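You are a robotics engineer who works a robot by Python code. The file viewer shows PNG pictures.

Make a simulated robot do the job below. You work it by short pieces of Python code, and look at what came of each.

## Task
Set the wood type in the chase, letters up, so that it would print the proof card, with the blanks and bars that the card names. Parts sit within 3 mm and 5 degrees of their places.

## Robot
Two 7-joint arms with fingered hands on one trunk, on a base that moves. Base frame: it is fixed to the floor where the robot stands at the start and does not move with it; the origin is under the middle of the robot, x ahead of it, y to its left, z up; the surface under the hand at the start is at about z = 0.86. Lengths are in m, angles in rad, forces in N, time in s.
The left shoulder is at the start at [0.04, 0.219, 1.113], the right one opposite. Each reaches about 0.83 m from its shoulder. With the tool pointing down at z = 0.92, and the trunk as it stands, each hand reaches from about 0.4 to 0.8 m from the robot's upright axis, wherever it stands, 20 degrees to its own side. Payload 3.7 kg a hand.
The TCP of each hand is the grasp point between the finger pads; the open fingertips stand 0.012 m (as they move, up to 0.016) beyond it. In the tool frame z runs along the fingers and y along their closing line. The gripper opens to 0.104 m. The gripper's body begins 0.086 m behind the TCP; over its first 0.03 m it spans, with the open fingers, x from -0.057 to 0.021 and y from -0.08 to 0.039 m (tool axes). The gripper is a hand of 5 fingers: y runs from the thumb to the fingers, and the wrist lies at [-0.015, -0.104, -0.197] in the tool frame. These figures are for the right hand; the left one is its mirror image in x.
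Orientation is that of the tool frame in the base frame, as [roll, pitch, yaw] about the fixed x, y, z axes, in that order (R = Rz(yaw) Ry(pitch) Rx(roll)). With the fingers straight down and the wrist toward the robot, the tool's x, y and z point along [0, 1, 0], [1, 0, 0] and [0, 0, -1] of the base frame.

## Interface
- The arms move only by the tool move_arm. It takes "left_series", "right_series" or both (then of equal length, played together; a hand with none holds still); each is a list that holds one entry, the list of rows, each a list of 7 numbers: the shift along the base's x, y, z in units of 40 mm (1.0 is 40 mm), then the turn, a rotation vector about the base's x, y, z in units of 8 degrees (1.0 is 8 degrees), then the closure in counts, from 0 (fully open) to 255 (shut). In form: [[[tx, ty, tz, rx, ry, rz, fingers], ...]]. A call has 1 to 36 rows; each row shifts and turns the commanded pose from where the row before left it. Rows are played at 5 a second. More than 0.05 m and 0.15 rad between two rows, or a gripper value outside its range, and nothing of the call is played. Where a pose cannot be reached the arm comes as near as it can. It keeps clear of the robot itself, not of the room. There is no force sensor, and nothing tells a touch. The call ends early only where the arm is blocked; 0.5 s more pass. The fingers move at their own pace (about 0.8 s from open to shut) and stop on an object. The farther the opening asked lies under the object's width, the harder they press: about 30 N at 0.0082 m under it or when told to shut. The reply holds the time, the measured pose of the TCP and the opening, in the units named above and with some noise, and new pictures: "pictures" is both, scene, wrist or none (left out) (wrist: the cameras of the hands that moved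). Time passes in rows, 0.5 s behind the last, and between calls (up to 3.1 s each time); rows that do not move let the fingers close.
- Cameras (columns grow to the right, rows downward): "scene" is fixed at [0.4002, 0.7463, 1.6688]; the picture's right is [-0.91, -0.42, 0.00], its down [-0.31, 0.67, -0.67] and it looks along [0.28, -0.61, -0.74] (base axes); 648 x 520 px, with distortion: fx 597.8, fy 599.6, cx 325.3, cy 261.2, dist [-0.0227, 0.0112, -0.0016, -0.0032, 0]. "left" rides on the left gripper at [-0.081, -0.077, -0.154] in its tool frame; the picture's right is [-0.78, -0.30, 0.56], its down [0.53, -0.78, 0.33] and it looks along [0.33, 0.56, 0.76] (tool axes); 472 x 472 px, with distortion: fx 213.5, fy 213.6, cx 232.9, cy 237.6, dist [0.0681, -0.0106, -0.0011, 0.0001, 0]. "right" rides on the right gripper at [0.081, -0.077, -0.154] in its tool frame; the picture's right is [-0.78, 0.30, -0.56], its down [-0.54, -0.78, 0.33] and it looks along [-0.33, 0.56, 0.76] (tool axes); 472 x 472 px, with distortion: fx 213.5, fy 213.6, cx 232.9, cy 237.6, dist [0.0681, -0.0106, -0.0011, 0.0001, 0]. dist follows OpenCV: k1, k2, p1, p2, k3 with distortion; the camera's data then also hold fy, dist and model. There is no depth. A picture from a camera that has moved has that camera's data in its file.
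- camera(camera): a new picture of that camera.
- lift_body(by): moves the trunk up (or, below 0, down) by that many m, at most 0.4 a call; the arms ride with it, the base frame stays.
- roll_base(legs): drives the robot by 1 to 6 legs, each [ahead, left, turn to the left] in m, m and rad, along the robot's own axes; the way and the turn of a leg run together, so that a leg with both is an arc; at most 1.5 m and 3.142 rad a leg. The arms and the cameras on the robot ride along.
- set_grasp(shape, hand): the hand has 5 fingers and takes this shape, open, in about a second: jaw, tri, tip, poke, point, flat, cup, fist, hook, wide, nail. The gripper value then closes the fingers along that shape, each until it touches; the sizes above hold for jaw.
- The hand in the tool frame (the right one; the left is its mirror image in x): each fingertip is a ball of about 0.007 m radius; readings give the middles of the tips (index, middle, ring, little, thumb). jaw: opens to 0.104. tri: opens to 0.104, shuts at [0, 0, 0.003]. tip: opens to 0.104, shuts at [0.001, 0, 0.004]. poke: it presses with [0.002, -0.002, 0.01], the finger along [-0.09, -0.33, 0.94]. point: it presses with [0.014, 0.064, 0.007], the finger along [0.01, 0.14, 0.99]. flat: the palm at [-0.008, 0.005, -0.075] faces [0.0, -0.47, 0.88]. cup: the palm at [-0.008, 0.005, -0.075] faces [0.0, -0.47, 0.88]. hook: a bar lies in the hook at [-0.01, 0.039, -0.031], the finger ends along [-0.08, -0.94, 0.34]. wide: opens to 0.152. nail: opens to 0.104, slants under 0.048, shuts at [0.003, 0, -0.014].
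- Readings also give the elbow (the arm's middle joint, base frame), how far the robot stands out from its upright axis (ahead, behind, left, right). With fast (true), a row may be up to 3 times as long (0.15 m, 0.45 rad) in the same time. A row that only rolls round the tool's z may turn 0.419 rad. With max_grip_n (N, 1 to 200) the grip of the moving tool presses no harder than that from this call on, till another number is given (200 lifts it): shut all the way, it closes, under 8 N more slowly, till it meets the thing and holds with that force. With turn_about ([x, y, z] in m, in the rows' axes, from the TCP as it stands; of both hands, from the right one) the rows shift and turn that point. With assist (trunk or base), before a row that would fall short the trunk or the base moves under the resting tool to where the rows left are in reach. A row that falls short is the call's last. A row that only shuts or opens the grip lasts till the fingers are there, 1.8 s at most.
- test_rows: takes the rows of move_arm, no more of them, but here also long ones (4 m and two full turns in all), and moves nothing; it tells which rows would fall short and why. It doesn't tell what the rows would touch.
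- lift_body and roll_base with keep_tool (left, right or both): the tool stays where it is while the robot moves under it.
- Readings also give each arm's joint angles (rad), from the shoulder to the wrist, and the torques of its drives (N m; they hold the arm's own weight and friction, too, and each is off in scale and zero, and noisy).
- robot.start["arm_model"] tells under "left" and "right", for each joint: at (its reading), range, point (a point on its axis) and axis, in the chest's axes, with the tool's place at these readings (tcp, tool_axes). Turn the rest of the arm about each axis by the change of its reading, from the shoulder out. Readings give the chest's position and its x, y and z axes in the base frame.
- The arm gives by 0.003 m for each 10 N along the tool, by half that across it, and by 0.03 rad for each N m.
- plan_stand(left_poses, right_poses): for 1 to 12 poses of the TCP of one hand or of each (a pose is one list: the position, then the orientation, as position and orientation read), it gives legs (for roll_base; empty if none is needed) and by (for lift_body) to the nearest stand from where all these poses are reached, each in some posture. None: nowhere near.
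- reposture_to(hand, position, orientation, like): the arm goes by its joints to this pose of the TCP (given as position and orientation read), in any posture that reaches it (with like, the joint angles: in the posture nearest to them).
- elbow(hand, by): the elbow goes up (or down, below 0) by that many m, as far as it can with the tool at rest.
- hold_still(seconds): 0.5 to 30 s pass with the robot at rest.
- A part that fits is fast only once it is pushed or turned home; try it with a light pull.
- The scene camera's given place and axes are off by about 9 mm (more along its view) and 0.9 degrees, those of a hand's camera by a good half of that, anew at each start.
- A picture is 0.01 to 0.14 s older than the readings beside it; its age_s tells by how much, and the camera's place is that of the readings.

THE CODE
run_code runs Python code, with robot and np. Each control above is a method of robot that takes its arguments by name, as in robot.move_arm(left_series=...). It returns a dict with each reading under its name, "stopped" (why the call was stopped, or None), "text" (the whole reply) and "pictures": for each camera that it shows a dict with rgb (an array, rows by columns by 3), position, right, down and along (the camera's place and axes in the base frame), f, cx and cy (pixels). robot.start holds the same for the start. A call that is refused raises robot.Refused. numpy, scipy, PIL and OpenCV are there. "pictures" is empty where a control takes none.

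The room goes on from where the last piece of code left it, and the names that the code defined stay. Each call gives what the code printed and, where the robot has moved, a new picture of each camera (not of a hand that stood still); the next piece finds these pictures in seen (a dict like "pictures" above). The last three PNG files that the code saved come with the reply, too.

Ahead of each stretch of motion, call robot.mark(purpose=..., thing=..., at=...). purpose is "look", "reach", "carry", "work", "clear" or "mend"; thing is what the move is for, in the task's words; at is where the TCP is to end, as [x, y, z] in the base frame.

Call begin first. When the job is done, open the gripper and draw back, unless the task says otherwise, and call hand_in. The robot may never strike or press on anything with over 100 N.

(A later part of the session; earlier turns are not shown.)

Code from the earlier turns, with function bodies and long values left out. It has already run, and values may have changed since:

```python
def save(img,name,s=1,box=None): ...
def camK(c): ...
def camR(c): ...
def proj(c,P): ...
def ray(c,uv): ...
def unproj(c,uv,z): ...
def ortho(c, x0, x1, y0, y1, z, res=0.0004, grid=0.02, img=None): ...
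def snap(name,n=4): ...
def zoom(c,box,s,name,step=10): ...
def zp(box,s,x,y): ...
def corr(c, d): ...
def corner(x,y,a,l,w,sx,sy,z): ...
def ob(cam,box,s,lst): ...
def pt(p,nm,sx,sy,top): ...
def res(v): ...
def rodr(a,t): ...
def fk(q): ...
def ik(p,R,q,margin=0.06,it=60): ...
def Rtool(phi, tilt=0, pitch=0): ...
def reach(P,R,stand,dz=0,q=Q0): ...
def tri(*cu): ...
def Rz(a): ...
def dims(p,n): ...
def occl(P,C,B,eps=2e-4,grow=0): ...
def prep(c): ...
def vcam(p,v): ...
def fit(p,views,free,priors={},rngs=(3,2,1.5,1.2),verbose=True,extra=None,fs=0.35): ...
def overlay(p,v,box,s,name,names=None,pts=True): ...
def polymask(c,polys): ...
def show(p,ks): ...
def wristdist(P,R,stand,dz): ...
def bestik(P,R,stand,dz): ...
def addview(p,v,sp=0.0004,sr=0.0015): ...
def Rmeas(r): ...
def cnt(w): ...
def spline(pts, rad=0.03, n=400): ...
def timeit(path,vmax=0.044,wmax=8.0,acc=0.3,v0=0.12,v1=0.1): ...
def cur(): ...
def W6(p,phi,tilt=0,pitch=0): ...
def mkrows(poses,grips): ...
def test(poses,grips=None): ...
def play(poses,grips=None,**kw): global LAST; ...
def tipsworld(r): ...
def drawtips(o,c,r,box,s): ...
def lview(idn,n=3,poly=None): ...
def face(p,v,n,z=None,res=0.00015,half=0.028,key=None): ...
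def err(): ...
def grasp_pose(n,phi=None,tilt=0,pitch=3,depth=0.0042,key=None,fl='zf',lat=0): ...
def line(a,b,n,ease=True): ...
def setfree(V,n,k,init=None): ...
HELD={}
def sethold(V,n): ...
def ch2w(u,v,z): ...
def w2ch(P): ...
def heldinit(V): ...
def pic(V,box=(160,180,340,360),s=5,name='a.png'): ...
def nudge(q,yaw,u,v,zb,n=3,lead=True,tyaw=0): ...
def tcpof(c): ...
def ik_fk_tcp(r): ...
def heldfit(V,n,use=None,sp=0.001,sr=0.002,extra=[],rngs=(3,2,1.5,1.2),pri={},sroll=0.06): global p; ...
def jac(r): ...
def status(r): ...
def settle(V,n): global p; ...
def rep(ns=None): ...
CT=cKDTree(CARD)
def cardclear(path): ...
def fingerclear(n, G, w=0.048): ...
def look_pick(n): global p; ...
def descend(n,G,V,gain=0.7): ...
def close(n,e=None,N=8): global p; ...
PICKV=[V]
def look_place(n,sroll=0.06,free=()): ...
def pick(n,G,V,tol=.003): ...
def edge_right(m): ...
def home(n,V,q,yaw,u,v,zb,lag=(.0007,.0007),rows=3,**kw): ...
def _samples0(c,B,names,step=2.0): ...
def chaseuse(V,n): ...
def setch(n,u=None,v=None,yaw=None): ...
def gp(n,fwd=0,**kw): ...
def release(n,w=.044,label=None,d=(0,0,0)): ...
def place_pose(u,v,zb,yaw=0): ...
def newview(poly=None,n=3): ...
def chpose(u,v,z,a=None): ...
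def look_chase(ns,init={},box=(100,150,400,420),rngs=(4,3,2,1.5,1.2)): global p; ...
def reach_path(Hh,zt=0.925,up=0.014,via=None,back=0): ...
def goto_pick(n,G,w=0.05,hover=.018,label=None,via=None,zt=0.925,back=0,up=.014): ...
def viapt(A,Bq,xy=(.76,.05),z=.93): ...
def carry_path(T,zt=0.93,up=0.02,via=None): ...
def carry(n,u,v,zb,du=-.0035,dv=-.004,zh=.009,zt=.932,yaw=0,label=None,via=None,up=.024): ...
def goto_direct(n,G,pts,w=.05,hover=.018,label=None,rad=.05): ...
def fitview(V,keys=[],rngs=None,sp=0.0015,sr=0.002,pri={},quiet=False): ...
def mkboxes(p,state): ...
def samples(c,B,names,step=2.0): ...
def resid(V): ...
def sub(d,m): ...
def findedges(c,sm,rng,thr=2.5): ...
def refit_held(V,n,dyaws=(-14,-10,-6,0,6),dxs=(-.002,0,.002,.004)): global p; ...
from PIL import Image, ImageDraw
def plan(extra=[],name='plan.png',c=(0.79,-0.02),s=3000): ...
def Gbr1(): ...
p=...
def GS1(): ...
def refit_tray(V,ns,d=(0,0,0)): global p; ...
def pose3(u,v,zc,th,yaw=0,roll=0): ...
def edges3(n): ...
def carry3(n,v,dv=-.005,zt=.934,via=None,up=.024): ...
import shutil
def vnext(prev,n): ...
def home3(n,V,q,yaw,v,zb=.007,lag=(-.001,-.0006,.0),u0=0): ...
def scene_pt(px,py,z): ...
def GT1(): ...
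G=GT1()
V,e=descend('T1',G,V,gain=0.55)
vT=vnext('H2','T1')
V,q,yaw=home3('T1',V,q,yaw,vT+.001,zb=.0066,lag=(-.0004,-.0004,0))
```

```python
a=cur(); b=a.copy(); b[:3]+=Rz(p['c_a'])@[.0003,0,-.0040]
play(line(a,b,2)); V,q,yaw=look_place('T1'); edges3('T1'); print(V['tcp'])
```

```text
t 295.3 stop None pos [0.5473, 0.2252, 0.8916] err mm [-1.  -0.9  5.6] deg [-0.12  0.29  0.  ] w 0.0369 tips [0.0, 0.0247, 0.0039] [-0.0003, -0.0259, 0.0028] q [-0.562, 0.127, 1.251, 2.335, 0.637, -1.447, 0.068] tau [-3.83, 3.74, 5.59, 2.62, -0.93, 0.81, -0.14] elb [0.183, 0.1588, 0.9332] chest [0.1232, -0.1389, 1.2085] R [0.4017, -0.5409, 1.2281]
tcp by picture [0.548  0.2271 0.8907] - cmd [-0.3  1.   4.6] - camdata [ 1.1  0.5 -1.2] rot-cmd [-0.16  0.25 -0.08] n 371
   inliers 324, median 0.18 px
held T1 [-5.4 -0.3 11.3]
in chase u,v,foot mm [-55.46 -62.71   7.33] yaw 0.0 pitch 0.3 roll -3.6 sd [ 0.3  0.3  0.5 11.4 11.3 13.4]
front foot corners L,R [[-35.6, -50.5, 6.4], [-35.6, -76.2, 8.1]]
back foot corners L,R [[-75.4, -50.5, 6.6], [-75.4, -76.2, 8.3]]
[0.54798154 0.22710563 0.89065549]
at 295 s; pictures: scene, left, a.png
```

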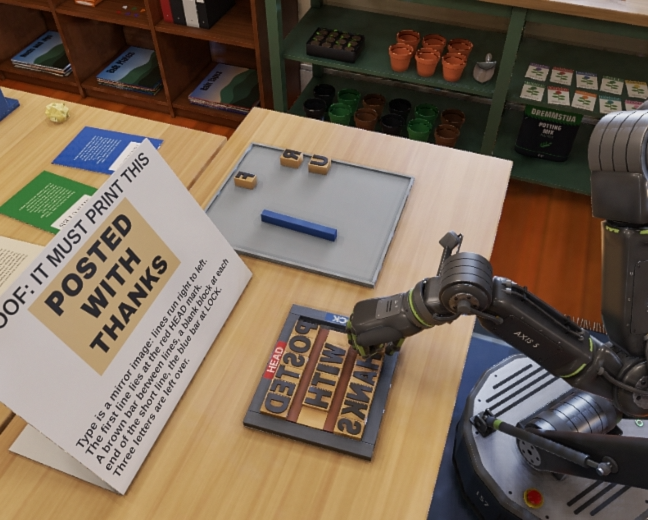

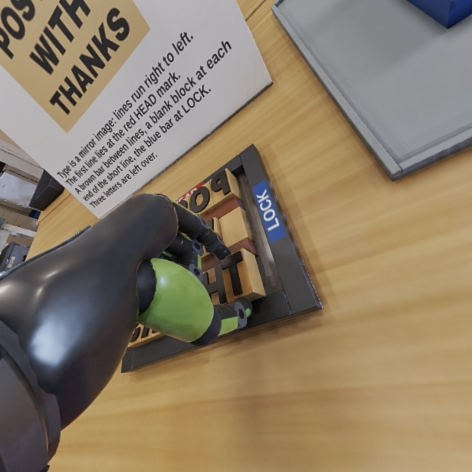

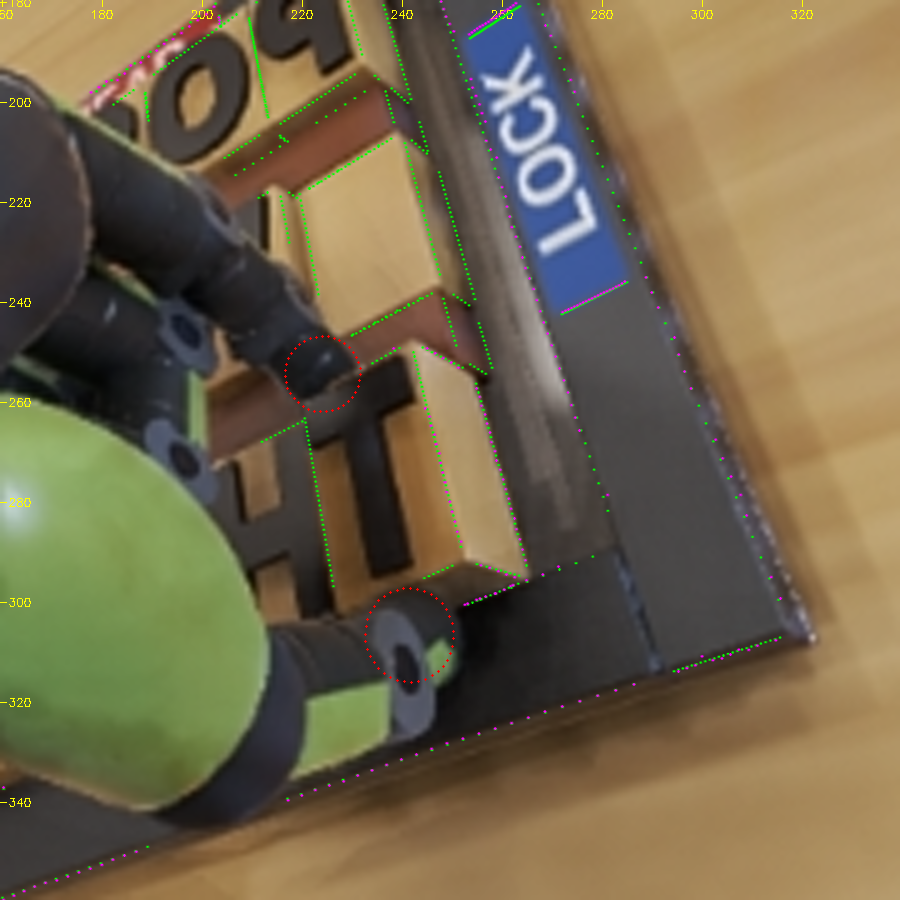

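```python
V=release('T1',w=.0435); shutil.copy('a.png','b.png')
V=look_chase(['T1','br1','B2','br2','P'],init={'B2':dict(v=-.0623)},box=(190,150,330,320),rngs=(2,1.5,1.2))
pic(V,(190,150,330,320),6)
Image.fromarray(V['r']['pictures']['left']['rgb'][150:320,190:330]).resize((840,1020),Image.BICUBIC).save('c.png')
```

```text
t 297.3 stop None pos [0.5476, 0.2273, 0.8895] err mm [-0.7  1.2  3.5] deg [ 0.02 -0.03  0.06] w 0.0438 tips [-0.0001, 0.0279, 0.0044] [0.0005, -0.0291, 0.0038] q [-0.559, 0.122, 1.244, 2.33, 0.628, -1.433, 0.065] tau [-3.88, 3.02, 3.11, 2.3, 0.1, 0.16, -0.03] elb [0.1836, 0.1583, 0.9356] chest [0.1234, -0.1386, 1.2089] R [0.4001, -0.541, 1.2282]
tcp by picture [0.549  0.228  0.8884] - cmd [0.7 1.9 2.4] - camdata [ 0.4  1.  -0.5] rot-cmd [ 0.   -0.16  0.01] n 368
   inliers 313, median 0.18 px
T1 u -54.8 (-34.9..-74.7) v -62.9 (-50.0..-75.8) yaw -0.3
tcp by picture [0.549  0.228  0.8884] - cmd [0.7 1.9 2.4] - camdata [ 0.4  1.  -0.4] rot-cmd [ 0.01 -0.16  0.01] n 371
   inliers 313, median 0.18 px
T1 u -54.8 (-34.8..-74.7) v -62.9 (-50.0..-75.8) yaw -0.3
br1 u -26.8 (-18.9..-34.7) v 8.3 (93.3..-76.7) yaw 0.6
B2 u 1.4 (21.3..-18.5) v -63.1 (-49.2..-77.1) yaw -0.1
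br2 u 28.9 (36.8..21.0) v 8.6 (93.6..-76.4) yaw 0.2
P u 56.6 (76.5..36.7) v -63.3 (-50.0..-76.7) yaw 0.1
tcp in chase [-55.1 -56.7  26.4]
Traceback (most recent call last):
  File "code127", line 4, in <module>
    Image.fromarray(V['r']['pictures']['left']['rgb'][150:320,190:330]).resize((840,1020),Image.BICUBIC).save('c.png')
                    ~~~~~~~~~~~~~~~~~~^^^^^^^^
KeyError: 'left'
at 297 s; pictures: scene, left, b.png, a.png
```

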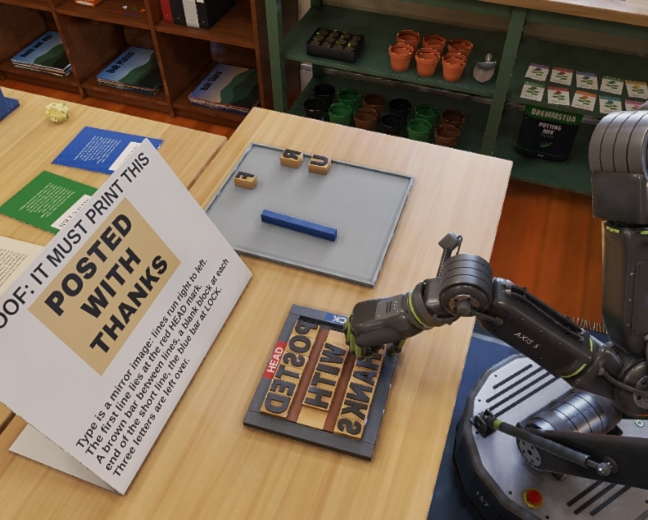

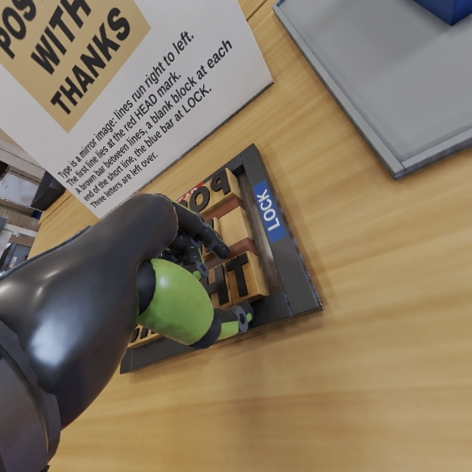

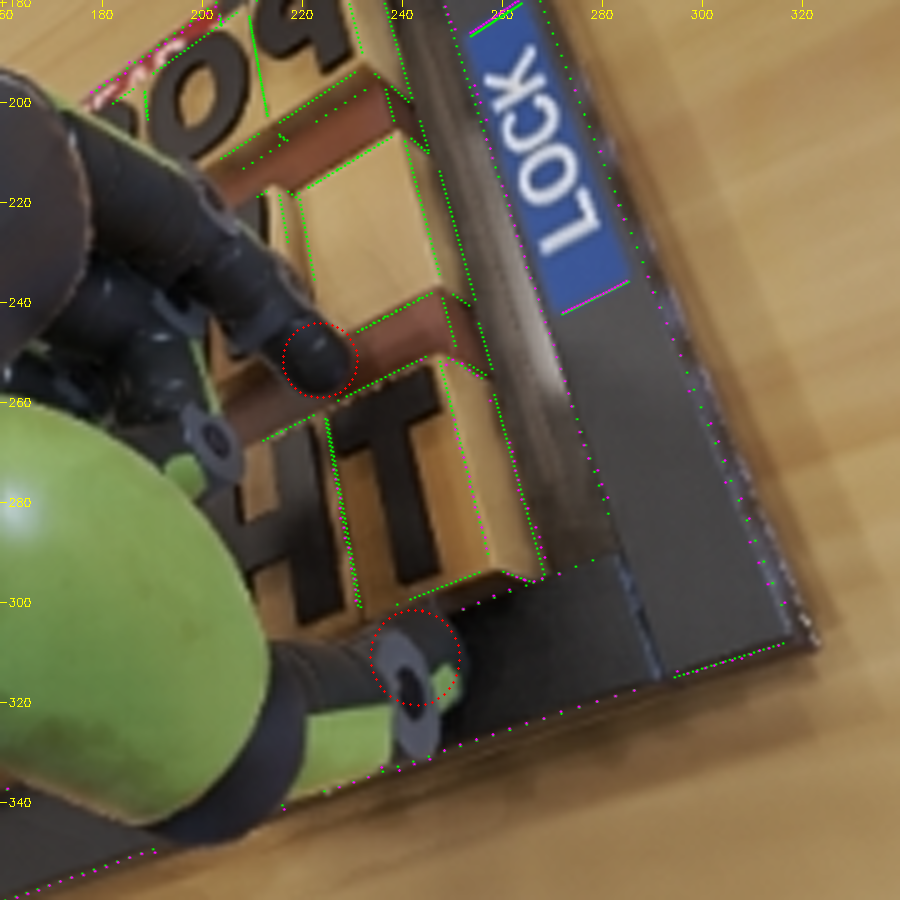

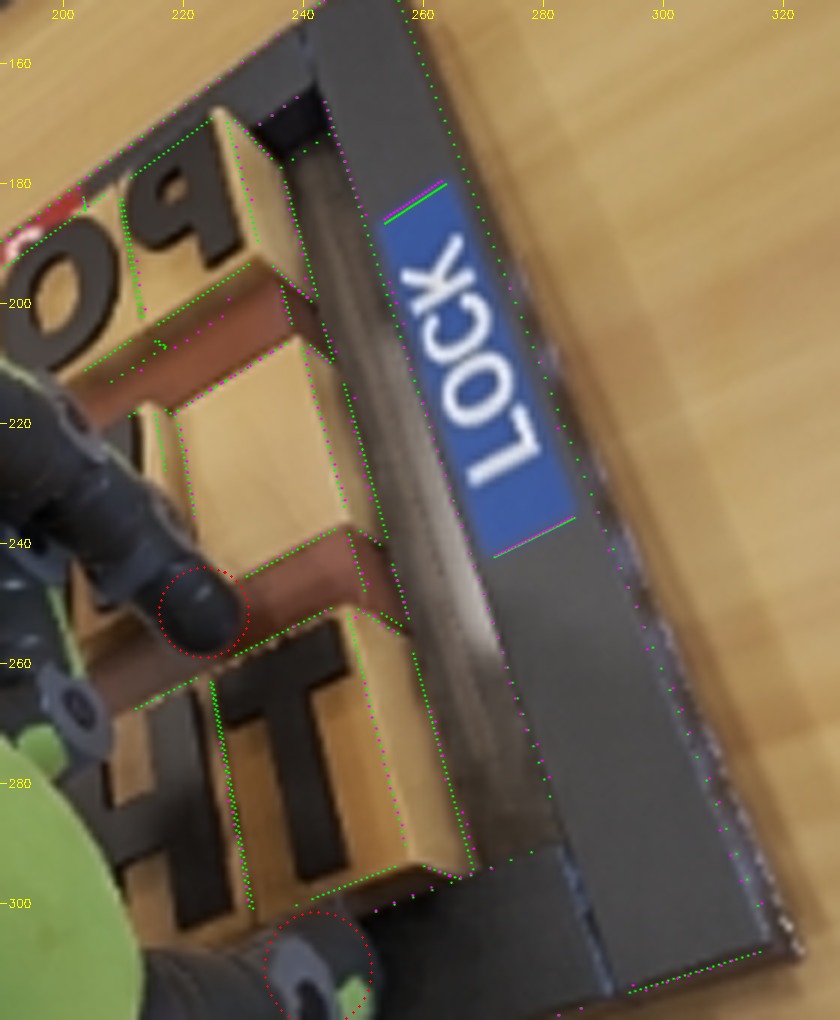

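```python
def Gblue(): return gp('blue',phi=np.degrees(p['blue_a'])-90,pitch=0.5,depth=.002)
G=Gblue(); print(G)
Hh=G+[0,0,.02,0,0,0]
for xy in (None,(.69,.08)):
    via=None if xy is None else viapt(cur(),G,xy,.928)
    path=reach_path(Hh,via=via,zt=.928); print(xy,len(path),cardclear(path))
E=chpose(0,-.085,.888,[-82.5,0,0.5]); print(cardclear(E))
back=timeit(spline([G,G+[0,0,.05,0,0,0],E+[0,0,.045,0,0,0],E],rad=.02)); print(len(back),cardclear(back))
dm=9
for w in back:
    R=Rtool(*w[3:]); pts=np.array([w[:3]+R@[s,0,.01] for s in np.linspace(-.076,.076,9)]); dm=min(dm,CT.query(pts)[0].min())
print('bar to card',dm)
path=reach_path(Hh,zt=.928)
print(test(np.vstack([path,G,back,chpose(0,-.085,.893,[-82.5,0,8])]))['text'])
```

```text
[ 7.80190710e-01  1.74791573e-02  8.85095559e-01 -8.76742633e+01
  0.00000000e+00  5.00000000e-01]
None 17 (0.084, 16, 14)
(0.69, 0.08) 17 (0.084, 16, 14)
(0.159, 0, 6)
11 (0.079, 0, 14)
bar to card 0.07355205686990887
every row is in reach
left fingertips at the last pose, as now bent (base frame): [[0.611, 0.18, 0.893], [0.615, 0.22, 0.939], [0.631, 0.226, 0.947], [0.641, 0.229, 0.953], [0.604, 0.236, 0.886]]
at 297 s; pictures: scene
```

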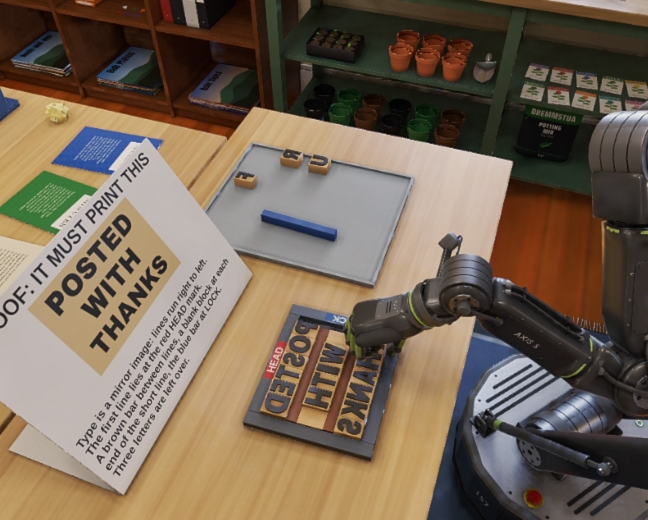

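```python
V=goto_pick('blue',G,w=.030,hover=.02,label='blue bar',up=.016,zt=.928)
pic(V,(150,200,390,400),4,'b.png')
s=seen['scene']['rgb']
s=robot.camera(camera='scene')['pictures']['scene']['rgb']
Image.fromarray(s[295:470,235:415]).resize((900,875),Image.LANCZOS).save('s.png')
```

```text
17 card (0.084, 16, 14) every row is in reach
t 301.2 stop None pos [0.7819, 0.0178, 0.9001] err mm [ 1.7  0.3 -5. ] deg [ 0.    0.11 -0.21] w 0.0301 tips [0.0002, 0.0223, 0.0044] [-0.0011, -0.0223, 0.0035] q [0.41, 0.979, 0.037, 1.169, 1.485, -1.553, -1.223] tau [7.34, 9.9, 6.39, 2.7, 0.47, 0.41, 0.09] elb [0.5058, 0.1838, 1.0502] chest [0.1273, -0.1384, 1.208] R [0.4036, -0.5385, 1.224]
tcp by picture [0.7808 0.0202 0.9007] - cmd [ 0.6  2.7 -4.4] - camdata [-0.1 -0.8 -0.7] rot-cmd [ 0.09 -0.04 -0.2 ] n 307
   inliers 296, median 0.19 px
blue moved by fit [0.  0.1 0.6]
at 301 s; pictures: scene, right, left, a.png, b.png, s.png
```

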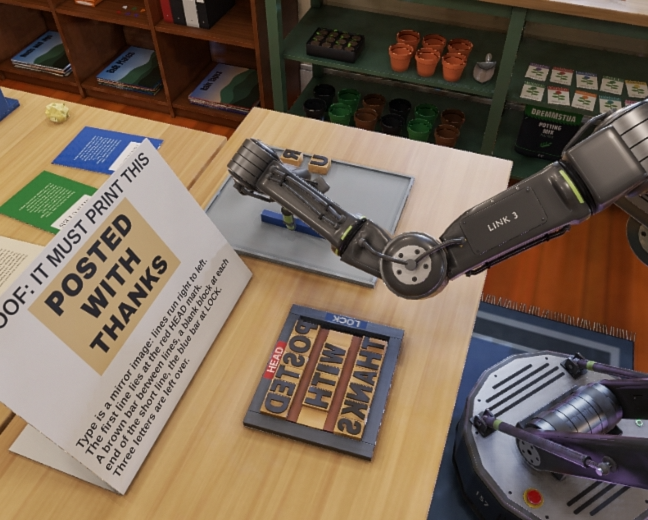

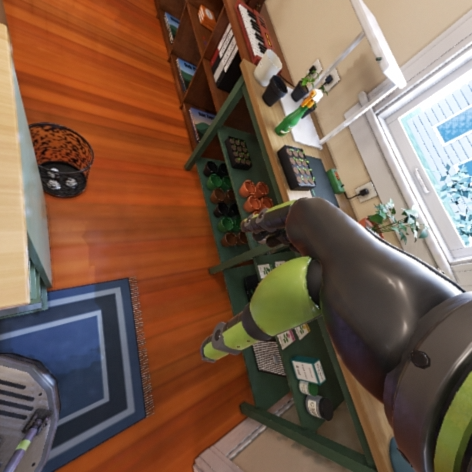

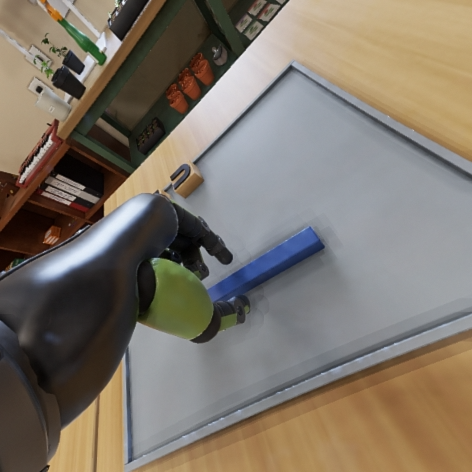

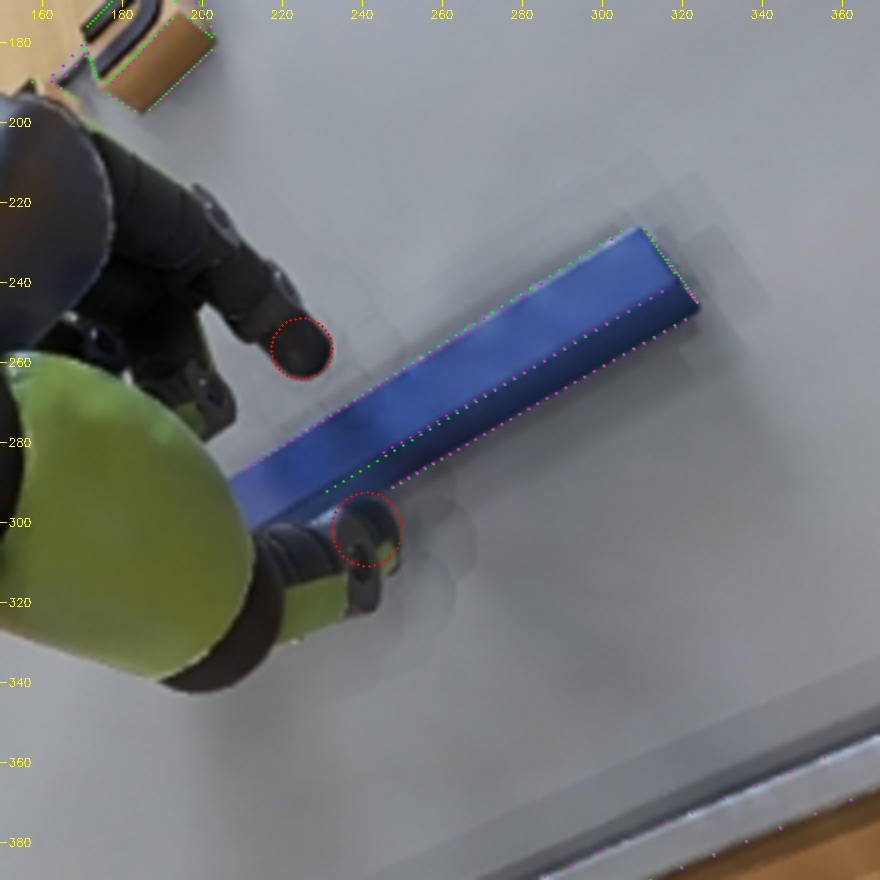

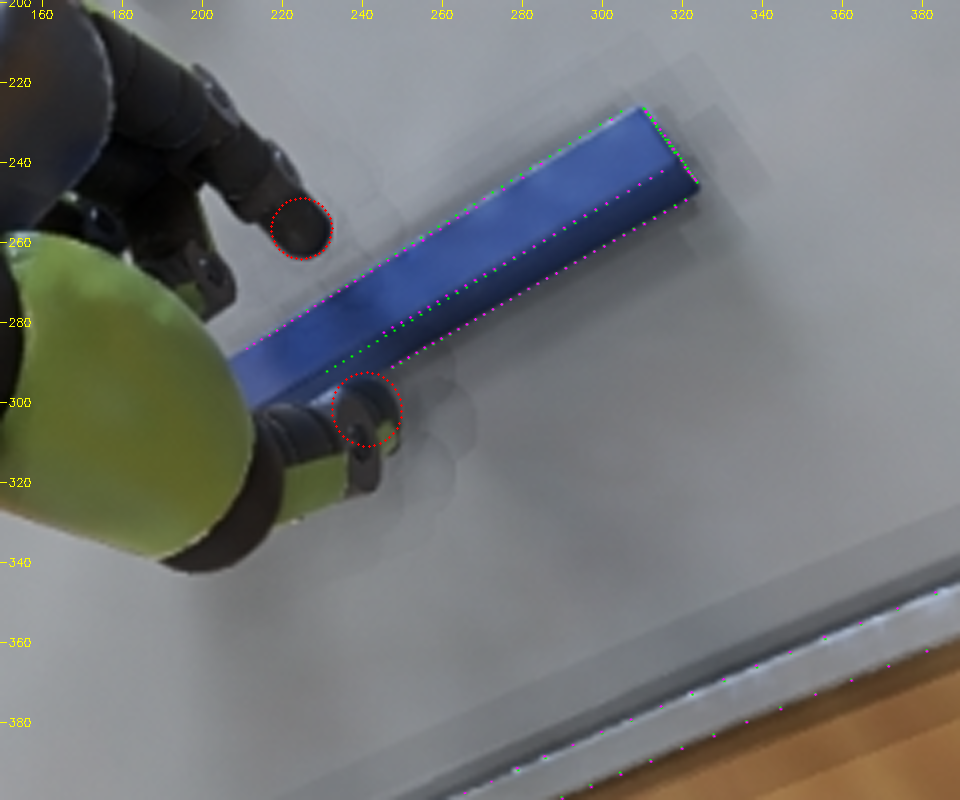

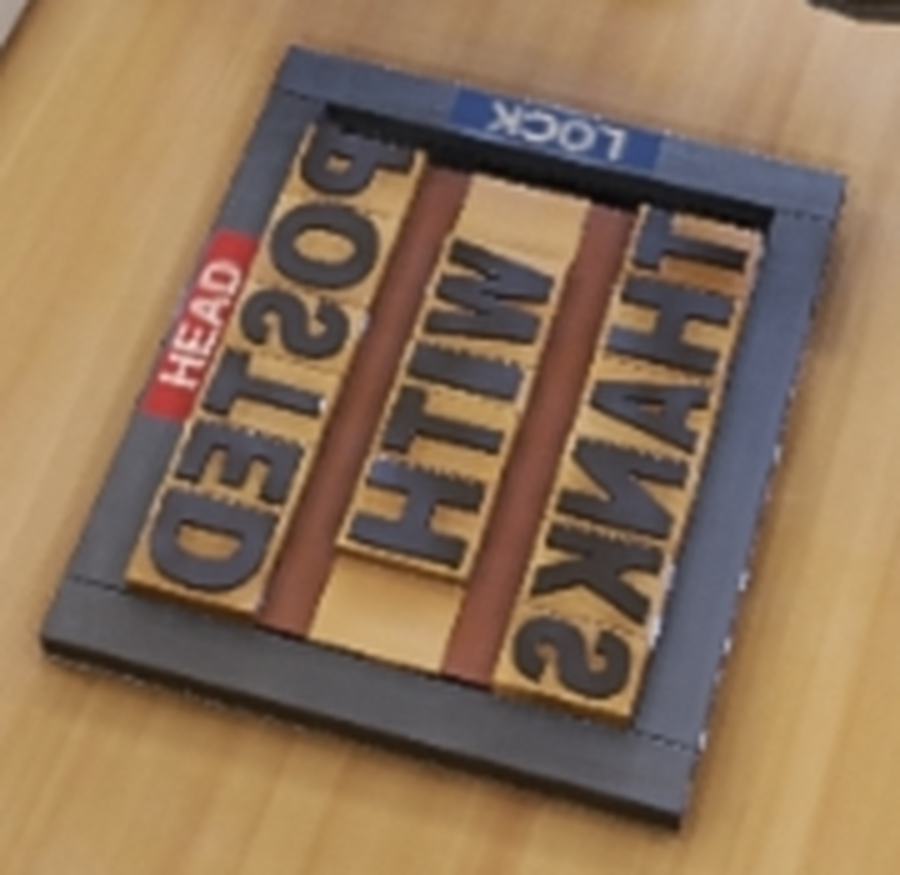

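```python
G=Gblue()
V,e=descend('blue',G,V,gain=0.8)
if np.abs(e[:2]).max()<.003 and abs(e[2])<.004:
    V=close('blue',e); PICKV.append(V); print(HELD); pic(V,(150,200,390,400),4,'b.png')
```

```text
t 302.9 stop None pos [0.7803, 0.0176, 0.8886] err mm [ 0.6  2.2 -0. ] deg [ 0.06  0.06 -0.23] w 0.0301 tips [0.0002, 0.0223, 0.0044] [-0.0011, -0.0223, 0.0035] q [0.396, 0.965, 0.037, 1.162, 1.477, -1.531, -1.23] tau [8.42, 10.21, 6.49, 2.47, 0.57, 0.25, 0.05] elb [0.5056, 0.1812, 1.043] chest [0.1273, -0.1386, 1.208] R [0.4038, -0.5389, 1.2237]
tcp by picture [0.7803 0.0182 0.8889] - cmd [0.6 2.8 0.2] - camdata [-0.4  0.5  0.8] rot-cmd [ 0.14  0.08 -0.29] n 412
   inliers 369, median 0.21 px
off the grasp pose (tool x,y; up) mm [ 0.1 -0.6  3.8]
t 304.6 stop None pos [0.7811, 0.0161, 0.8846] err mm [ 1.4  0.7 -0.2] deg [ 0.06  0.17 -0.23] w 0.0111 tips [-0.0004, 0.0116, 0.0035] [-0.0005, -0.0149, 0.0032] q [0.389, 0.962, 0.038, 1.161, 1.475, -1.524, -1.236] tau [7.65, 10.18, 6.46, 2.96, 0.53, 0.3, 0.07] elb [0.501, 0.1785, 1.0424] chest [0.1274, -0.1386, 1.208] R [0.4039, -0.5389, 1.2237]
tcp by picture [0.7796 0.0184 0.8848] - cmd [-0.1  2.9 -0. ] - camdata [0.5 0.5 0.1] rot-cmd [ 0.06  0.06 -0.26] n 302
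   inliers 275, median 0.18 px
held blue [ 0.3 -1.6 10.4]
yaw to hand -1.3
{'n': 'blue', 't': array([ 0.00029782, -0.00157   ,  0.01037749]), 'R': array([[ 9.99825782e-01,  1.86430211e-02, -9.18701032e-04],
       [ 1.86494499e-02, -9.99797409e-01,  7.57218698e-03],
       [-7.77346470e-04, -7.58800104e-03, -9.99970909e-01]])}
at 305 s; pictures: scene, left, a.png, b.png
```

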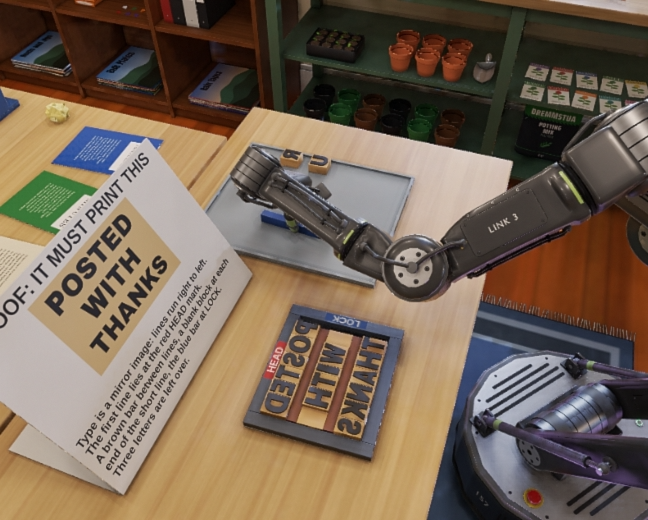

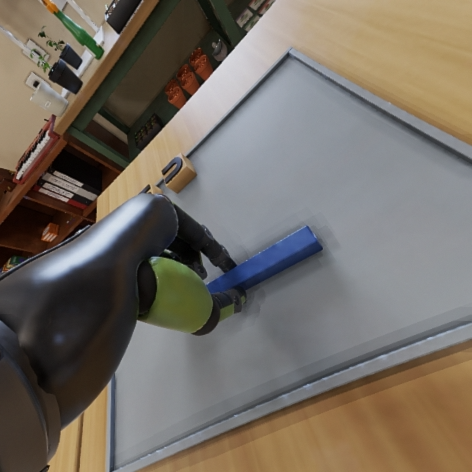

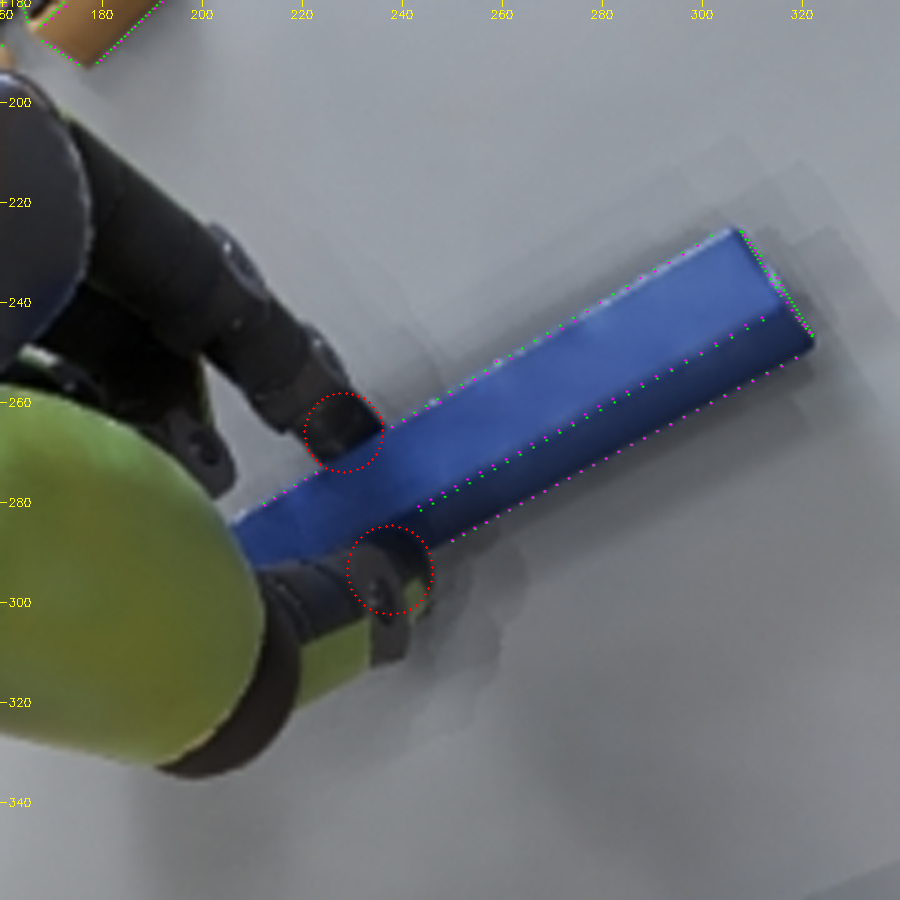

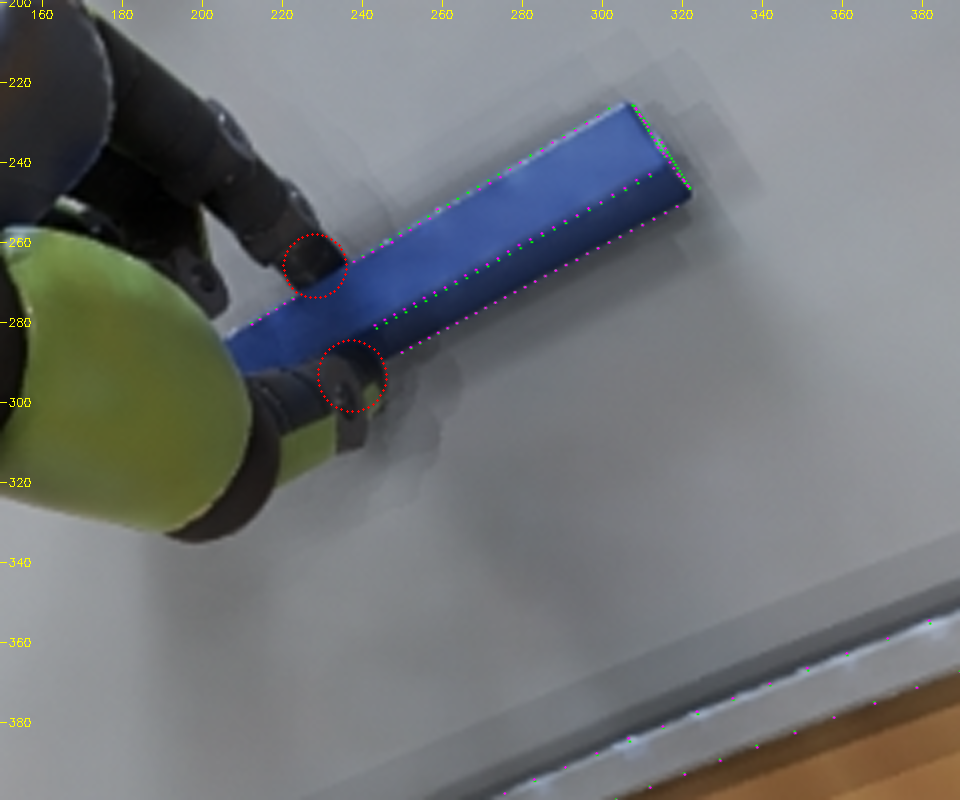

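```python
V,q,yaw=carry('blue',0,-.0853,.006,du=-.0005,dv=-.006,zh=.0185,zt=.936,yaw=0,label='blue bar',up=.02)
edges3('blue'); pic(V,(150,180,390,400),4,'b.png')
```

```text
10 card (0.081, 0, 14) every row is in reach [-81.4  -0.1   0.4]
t 307.1 stop None pos [0.6077, 0.1993, 0.9002] err mm [0.1 0.  0. ] deg [-0.03  0.17 -0.07] w 0.0101 tips [-0.0004, 0.0116, 0.0035] [-0.0005, -0.0149, 0.0032] q [-0.698, 0.806, 1.082, 1.635, 1.66, -1.663, -1.321] tau [-1.26, 9.02, 6.8, 2.32, 0.54, 0.25, 0.01] elb [0.3196, 0.2886, 1.0409] chest [0.125, -0.1382, 1.2088] R [0.4036, -0.5386, 1.2239]
tcp by picture [0.6064 0.2013 0.9006] - cmd [-1.3  2.   0.4] - camdata [ 0.7  1.5 -1.1] rot-cmd [ 0.08  0.13 -0.21] n 360
   inliers 339, median 0.18 px
held blue [ 0.4 -1.1 10.3]
in chase u,v,foot mm [ -1.38 -89.56  18.99] yaw -0.7 pitch -0.6 roll 1.6 sd [ 0.2  0.3  0.5  9.1 16.1 10.6]
front foot corners L,R [[74.4, -82.2, 19.9], [74.2, -98.2, 19.5]]
back foot corners L,R [[-76.8, -80.5, 18.5], [-77.0, -96.4, 18.0]]
at 307 s; pictures: scene, left, a.png, b.png
```

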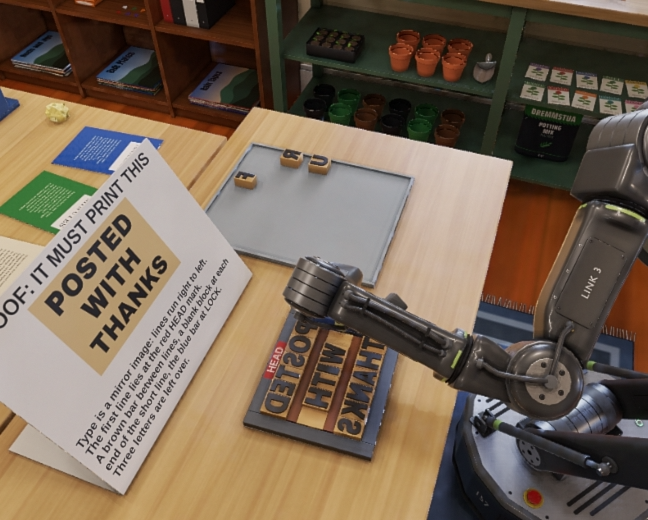

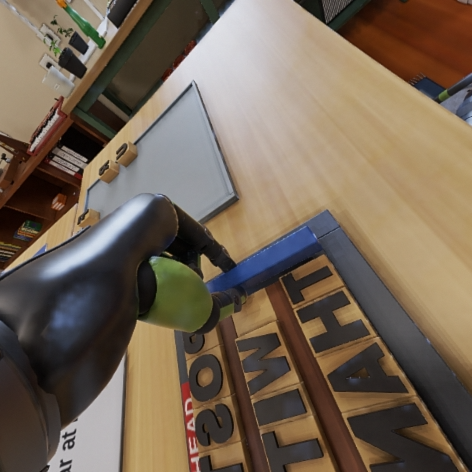

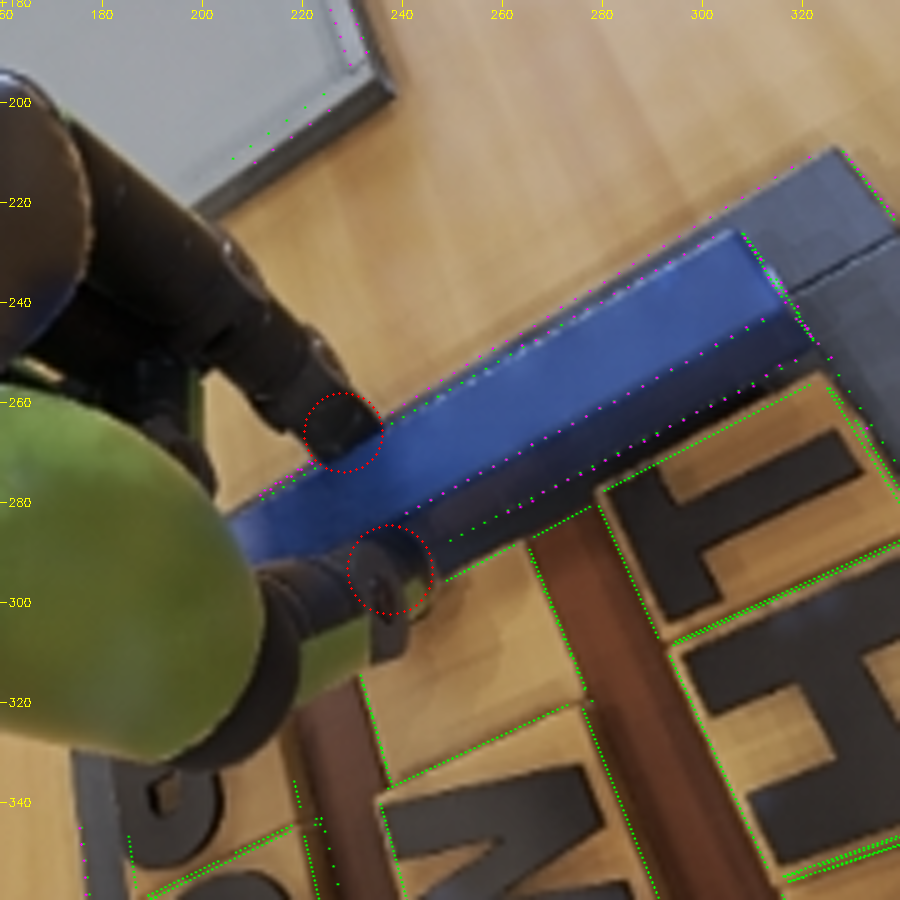

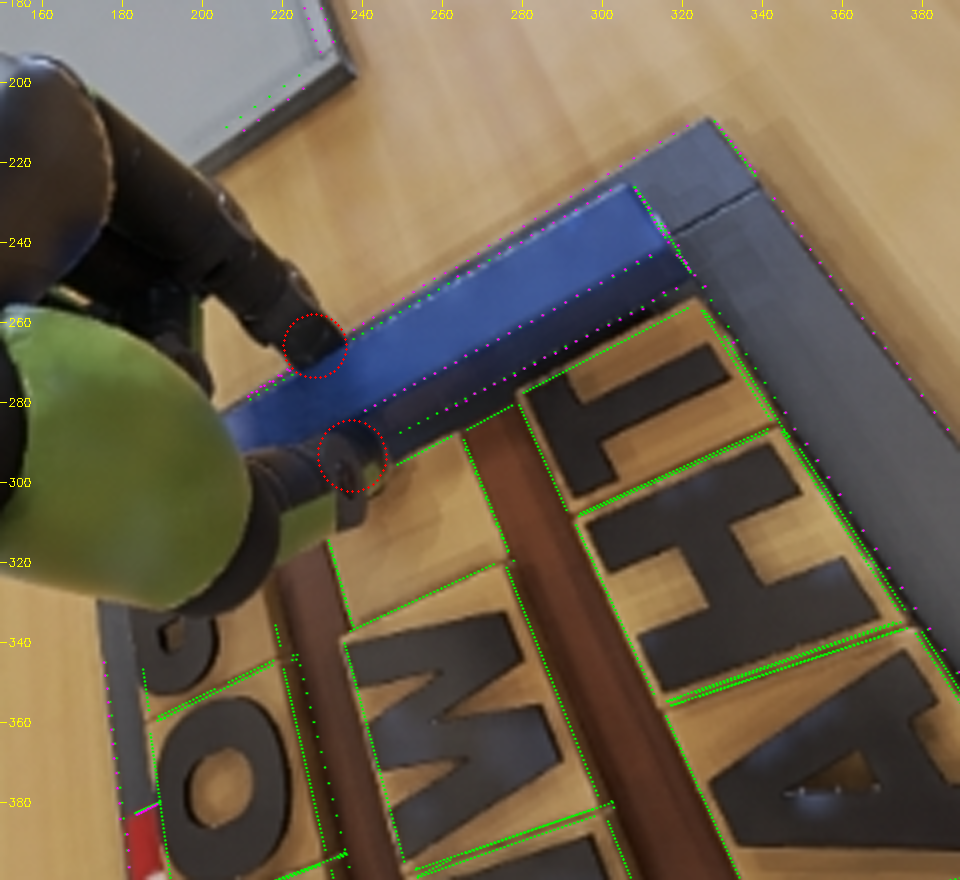

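```python
a=cur(); Rc=Rz(p['c_a'])
b=a.copy(); b[:3]+=Rc@[.0010,.0012,-.0052]; b[3]+=.4
c=a.copy(); c[:3]+=Rc@[.0012,.0050,-.0056]; c[3]+=.5
play(np.array([a+(b-a)*.6,b,b+(c-b)*.65,c]))
V,q,yaw=look_place('blue'); edges3('blue'); pic(V,(230,190,370,310),7,'b.png')
```

```text
t 308.1 stop None pos [0.608, 0.2056, 0.8962] err mm [-0.2  1.2  1.6] deg [-0.09  0.22 -0.17] w 0.0112 tips [-0.0004, 0.0116, 0.0035] [0.0, -0.0147, 0.0016] q [-0.695, 0.805, 1.079, 1.609, 1.655, -1.66, -1.342] tau [-1.9, 9.3, 7.24, 1.59, 0.38, 0.16, -0.02] elb [0.318, 0.2866, 1.0355] chest [0.125, -0.1383, 1.2088] R [0.4035, -0.5388, 1.2238]
tcp by picture [0.6073 0.2074 0.8951] - cmd [-0.9  3.   0.6] - camdata [ 0.4  1.8 -0.3] rot-cmd [-0.01  0.16 -0.2 ] n 366
   inliers 336, median 0.16 px
held blue [ 0.4 -0.6 10.3]
in chase u,v,foot mm [  0.28 -84.16  13.55] yaw 0.3 pitch -1.1 roll 1.7 sd [ 0.2  0.4  0.5  9.7 17.4 16.3]
front foot corners L,R [[76.0, -75.5, 15.2], [76.1, -91.4, 14.7]]
back foot corners L,R [[-75.2, -76.3, 12.4], [-75.1, -92.2, 11.9]]
at 308 s; pictures: scene, left, a.png, b.png
```

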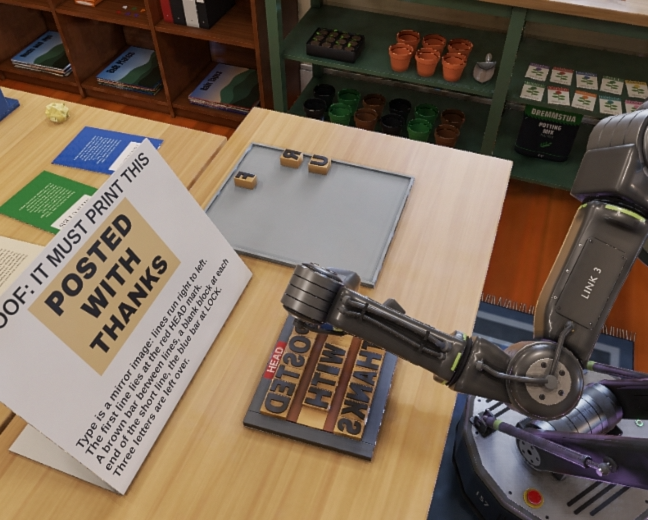

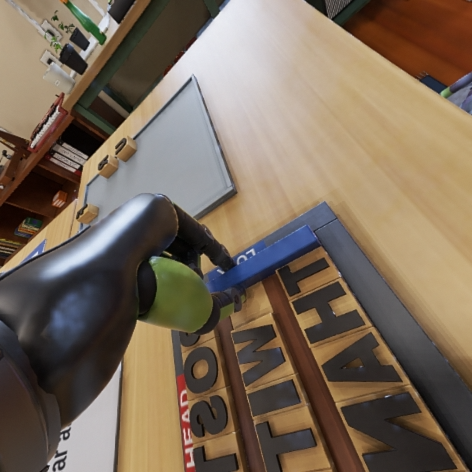

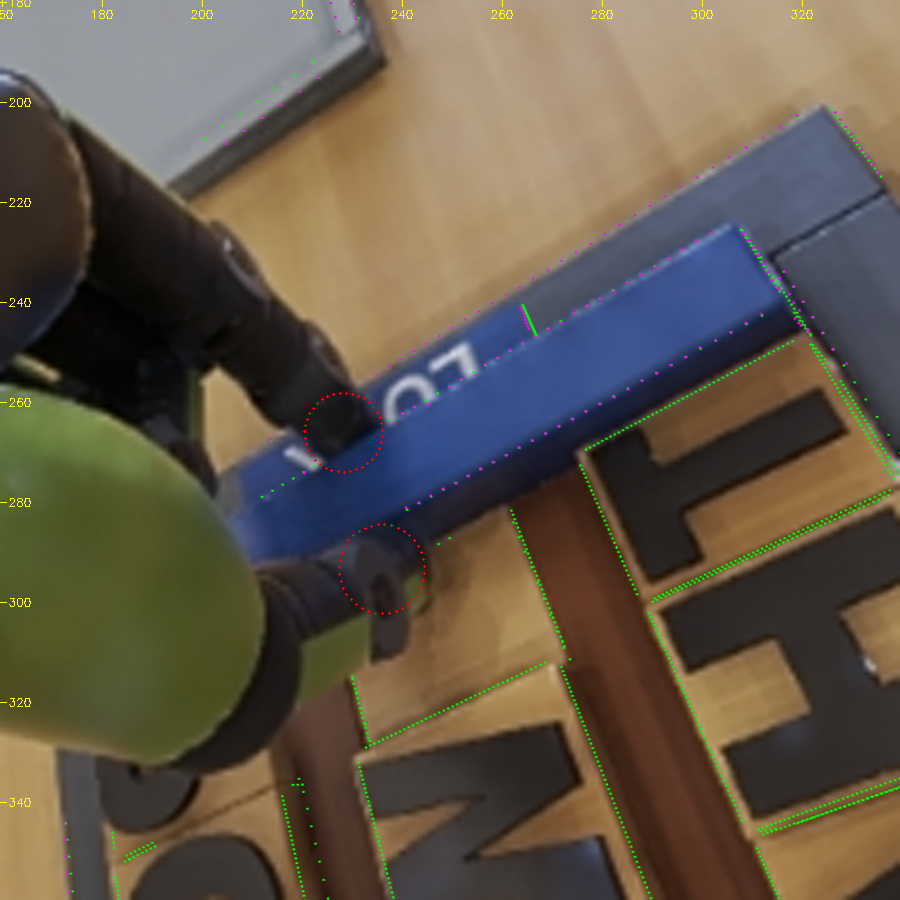

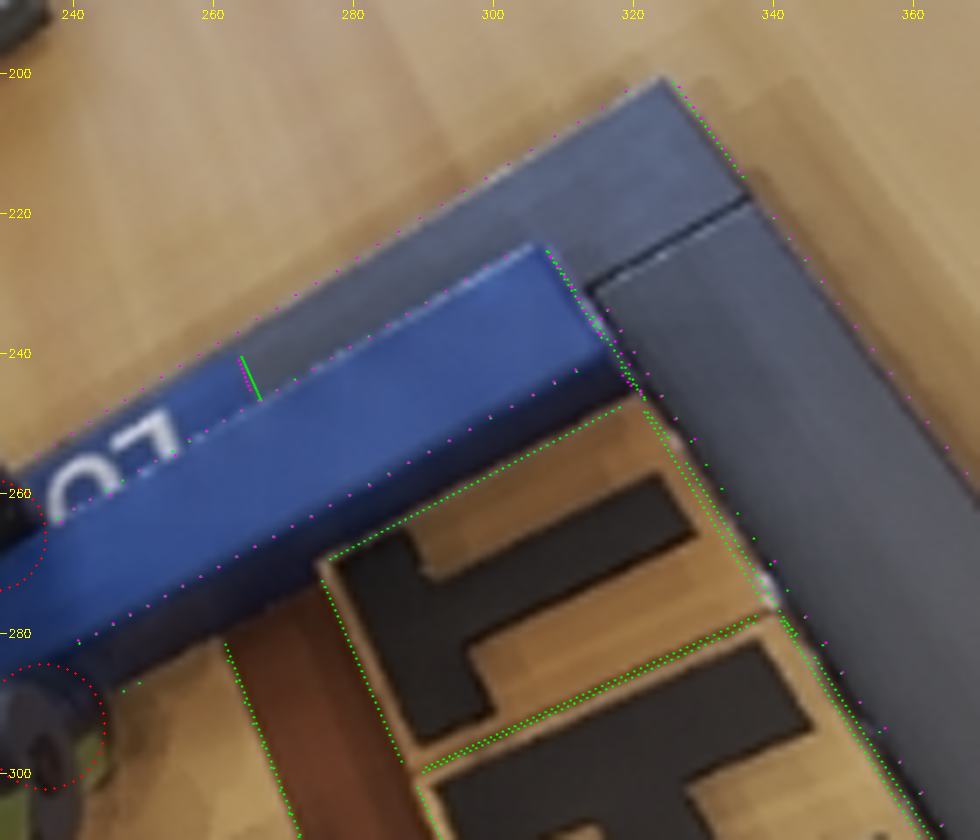

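```python
a=cur()
b=a.copy(); b[:3]+=Rc@[-.0006,-.0010,-.0012]
c=a.copy(); c[:3]+=Rc@[-.0006,-.0010,-.0068]
play(np.array([b,b+(c-b)*.4,b+(c-b)*.8,c]))
V,q,yaw=look_place('blue'); edges3('blue'); print(V['tcp']); pic(V,(230,190,370,310),7,'b.png')
```

```text
t 309.1 stop None pos [0.6089, 0.2057, 0.8906] err mm [1.2 2.4 2.8] deg [ 0.1   0.08 -0.17] w 0.0117 tips [-0.0004, 0.0116, 0.0035] [0.0011, -0.0143, 0.0027] q [-0.689, 0.801, 1.066, 1.602, 1.648, -1.651, -1.353] tau [-1.66, 7.8, 4.98, 0.86, 0.05, 0.43, -0.14] elb [0.3164, 0.2853, 1.036] chest [0.1243, -0.1383, 1.2079] R [0.4016, -0.54, 1.2228]
tcp by picture [0.6077 0.2071 0.8909] - cmd [-0.1  3.8  3.1] - camdata [1.4 2.  0.1] rot-cmd [ 0.12  0.   -0.23] n 372
   inliers 347, median 0.17 px
held blue [-0.3 -0.5 10.4]
in chase u,v,foot mm [-5.000e-02 -8.457e+01  9.240e+00] yaw 1.0 pitch -2.2 roll 2.2 sd [ 0.2  0.4  0.5  8.8 15.5 16. ]
front foot corners L,R [[75.7, -75.0, 12.4], [76.0, -90.9, 11.8]]
back foot corners L,R [[-75.4, -77.5, 6.7], [-75.1, -93.4, 6.1]]
[0.6076575  0.20712761 0.89087838]
at 309 s; pictures: scene, left, a.png, b.png
```

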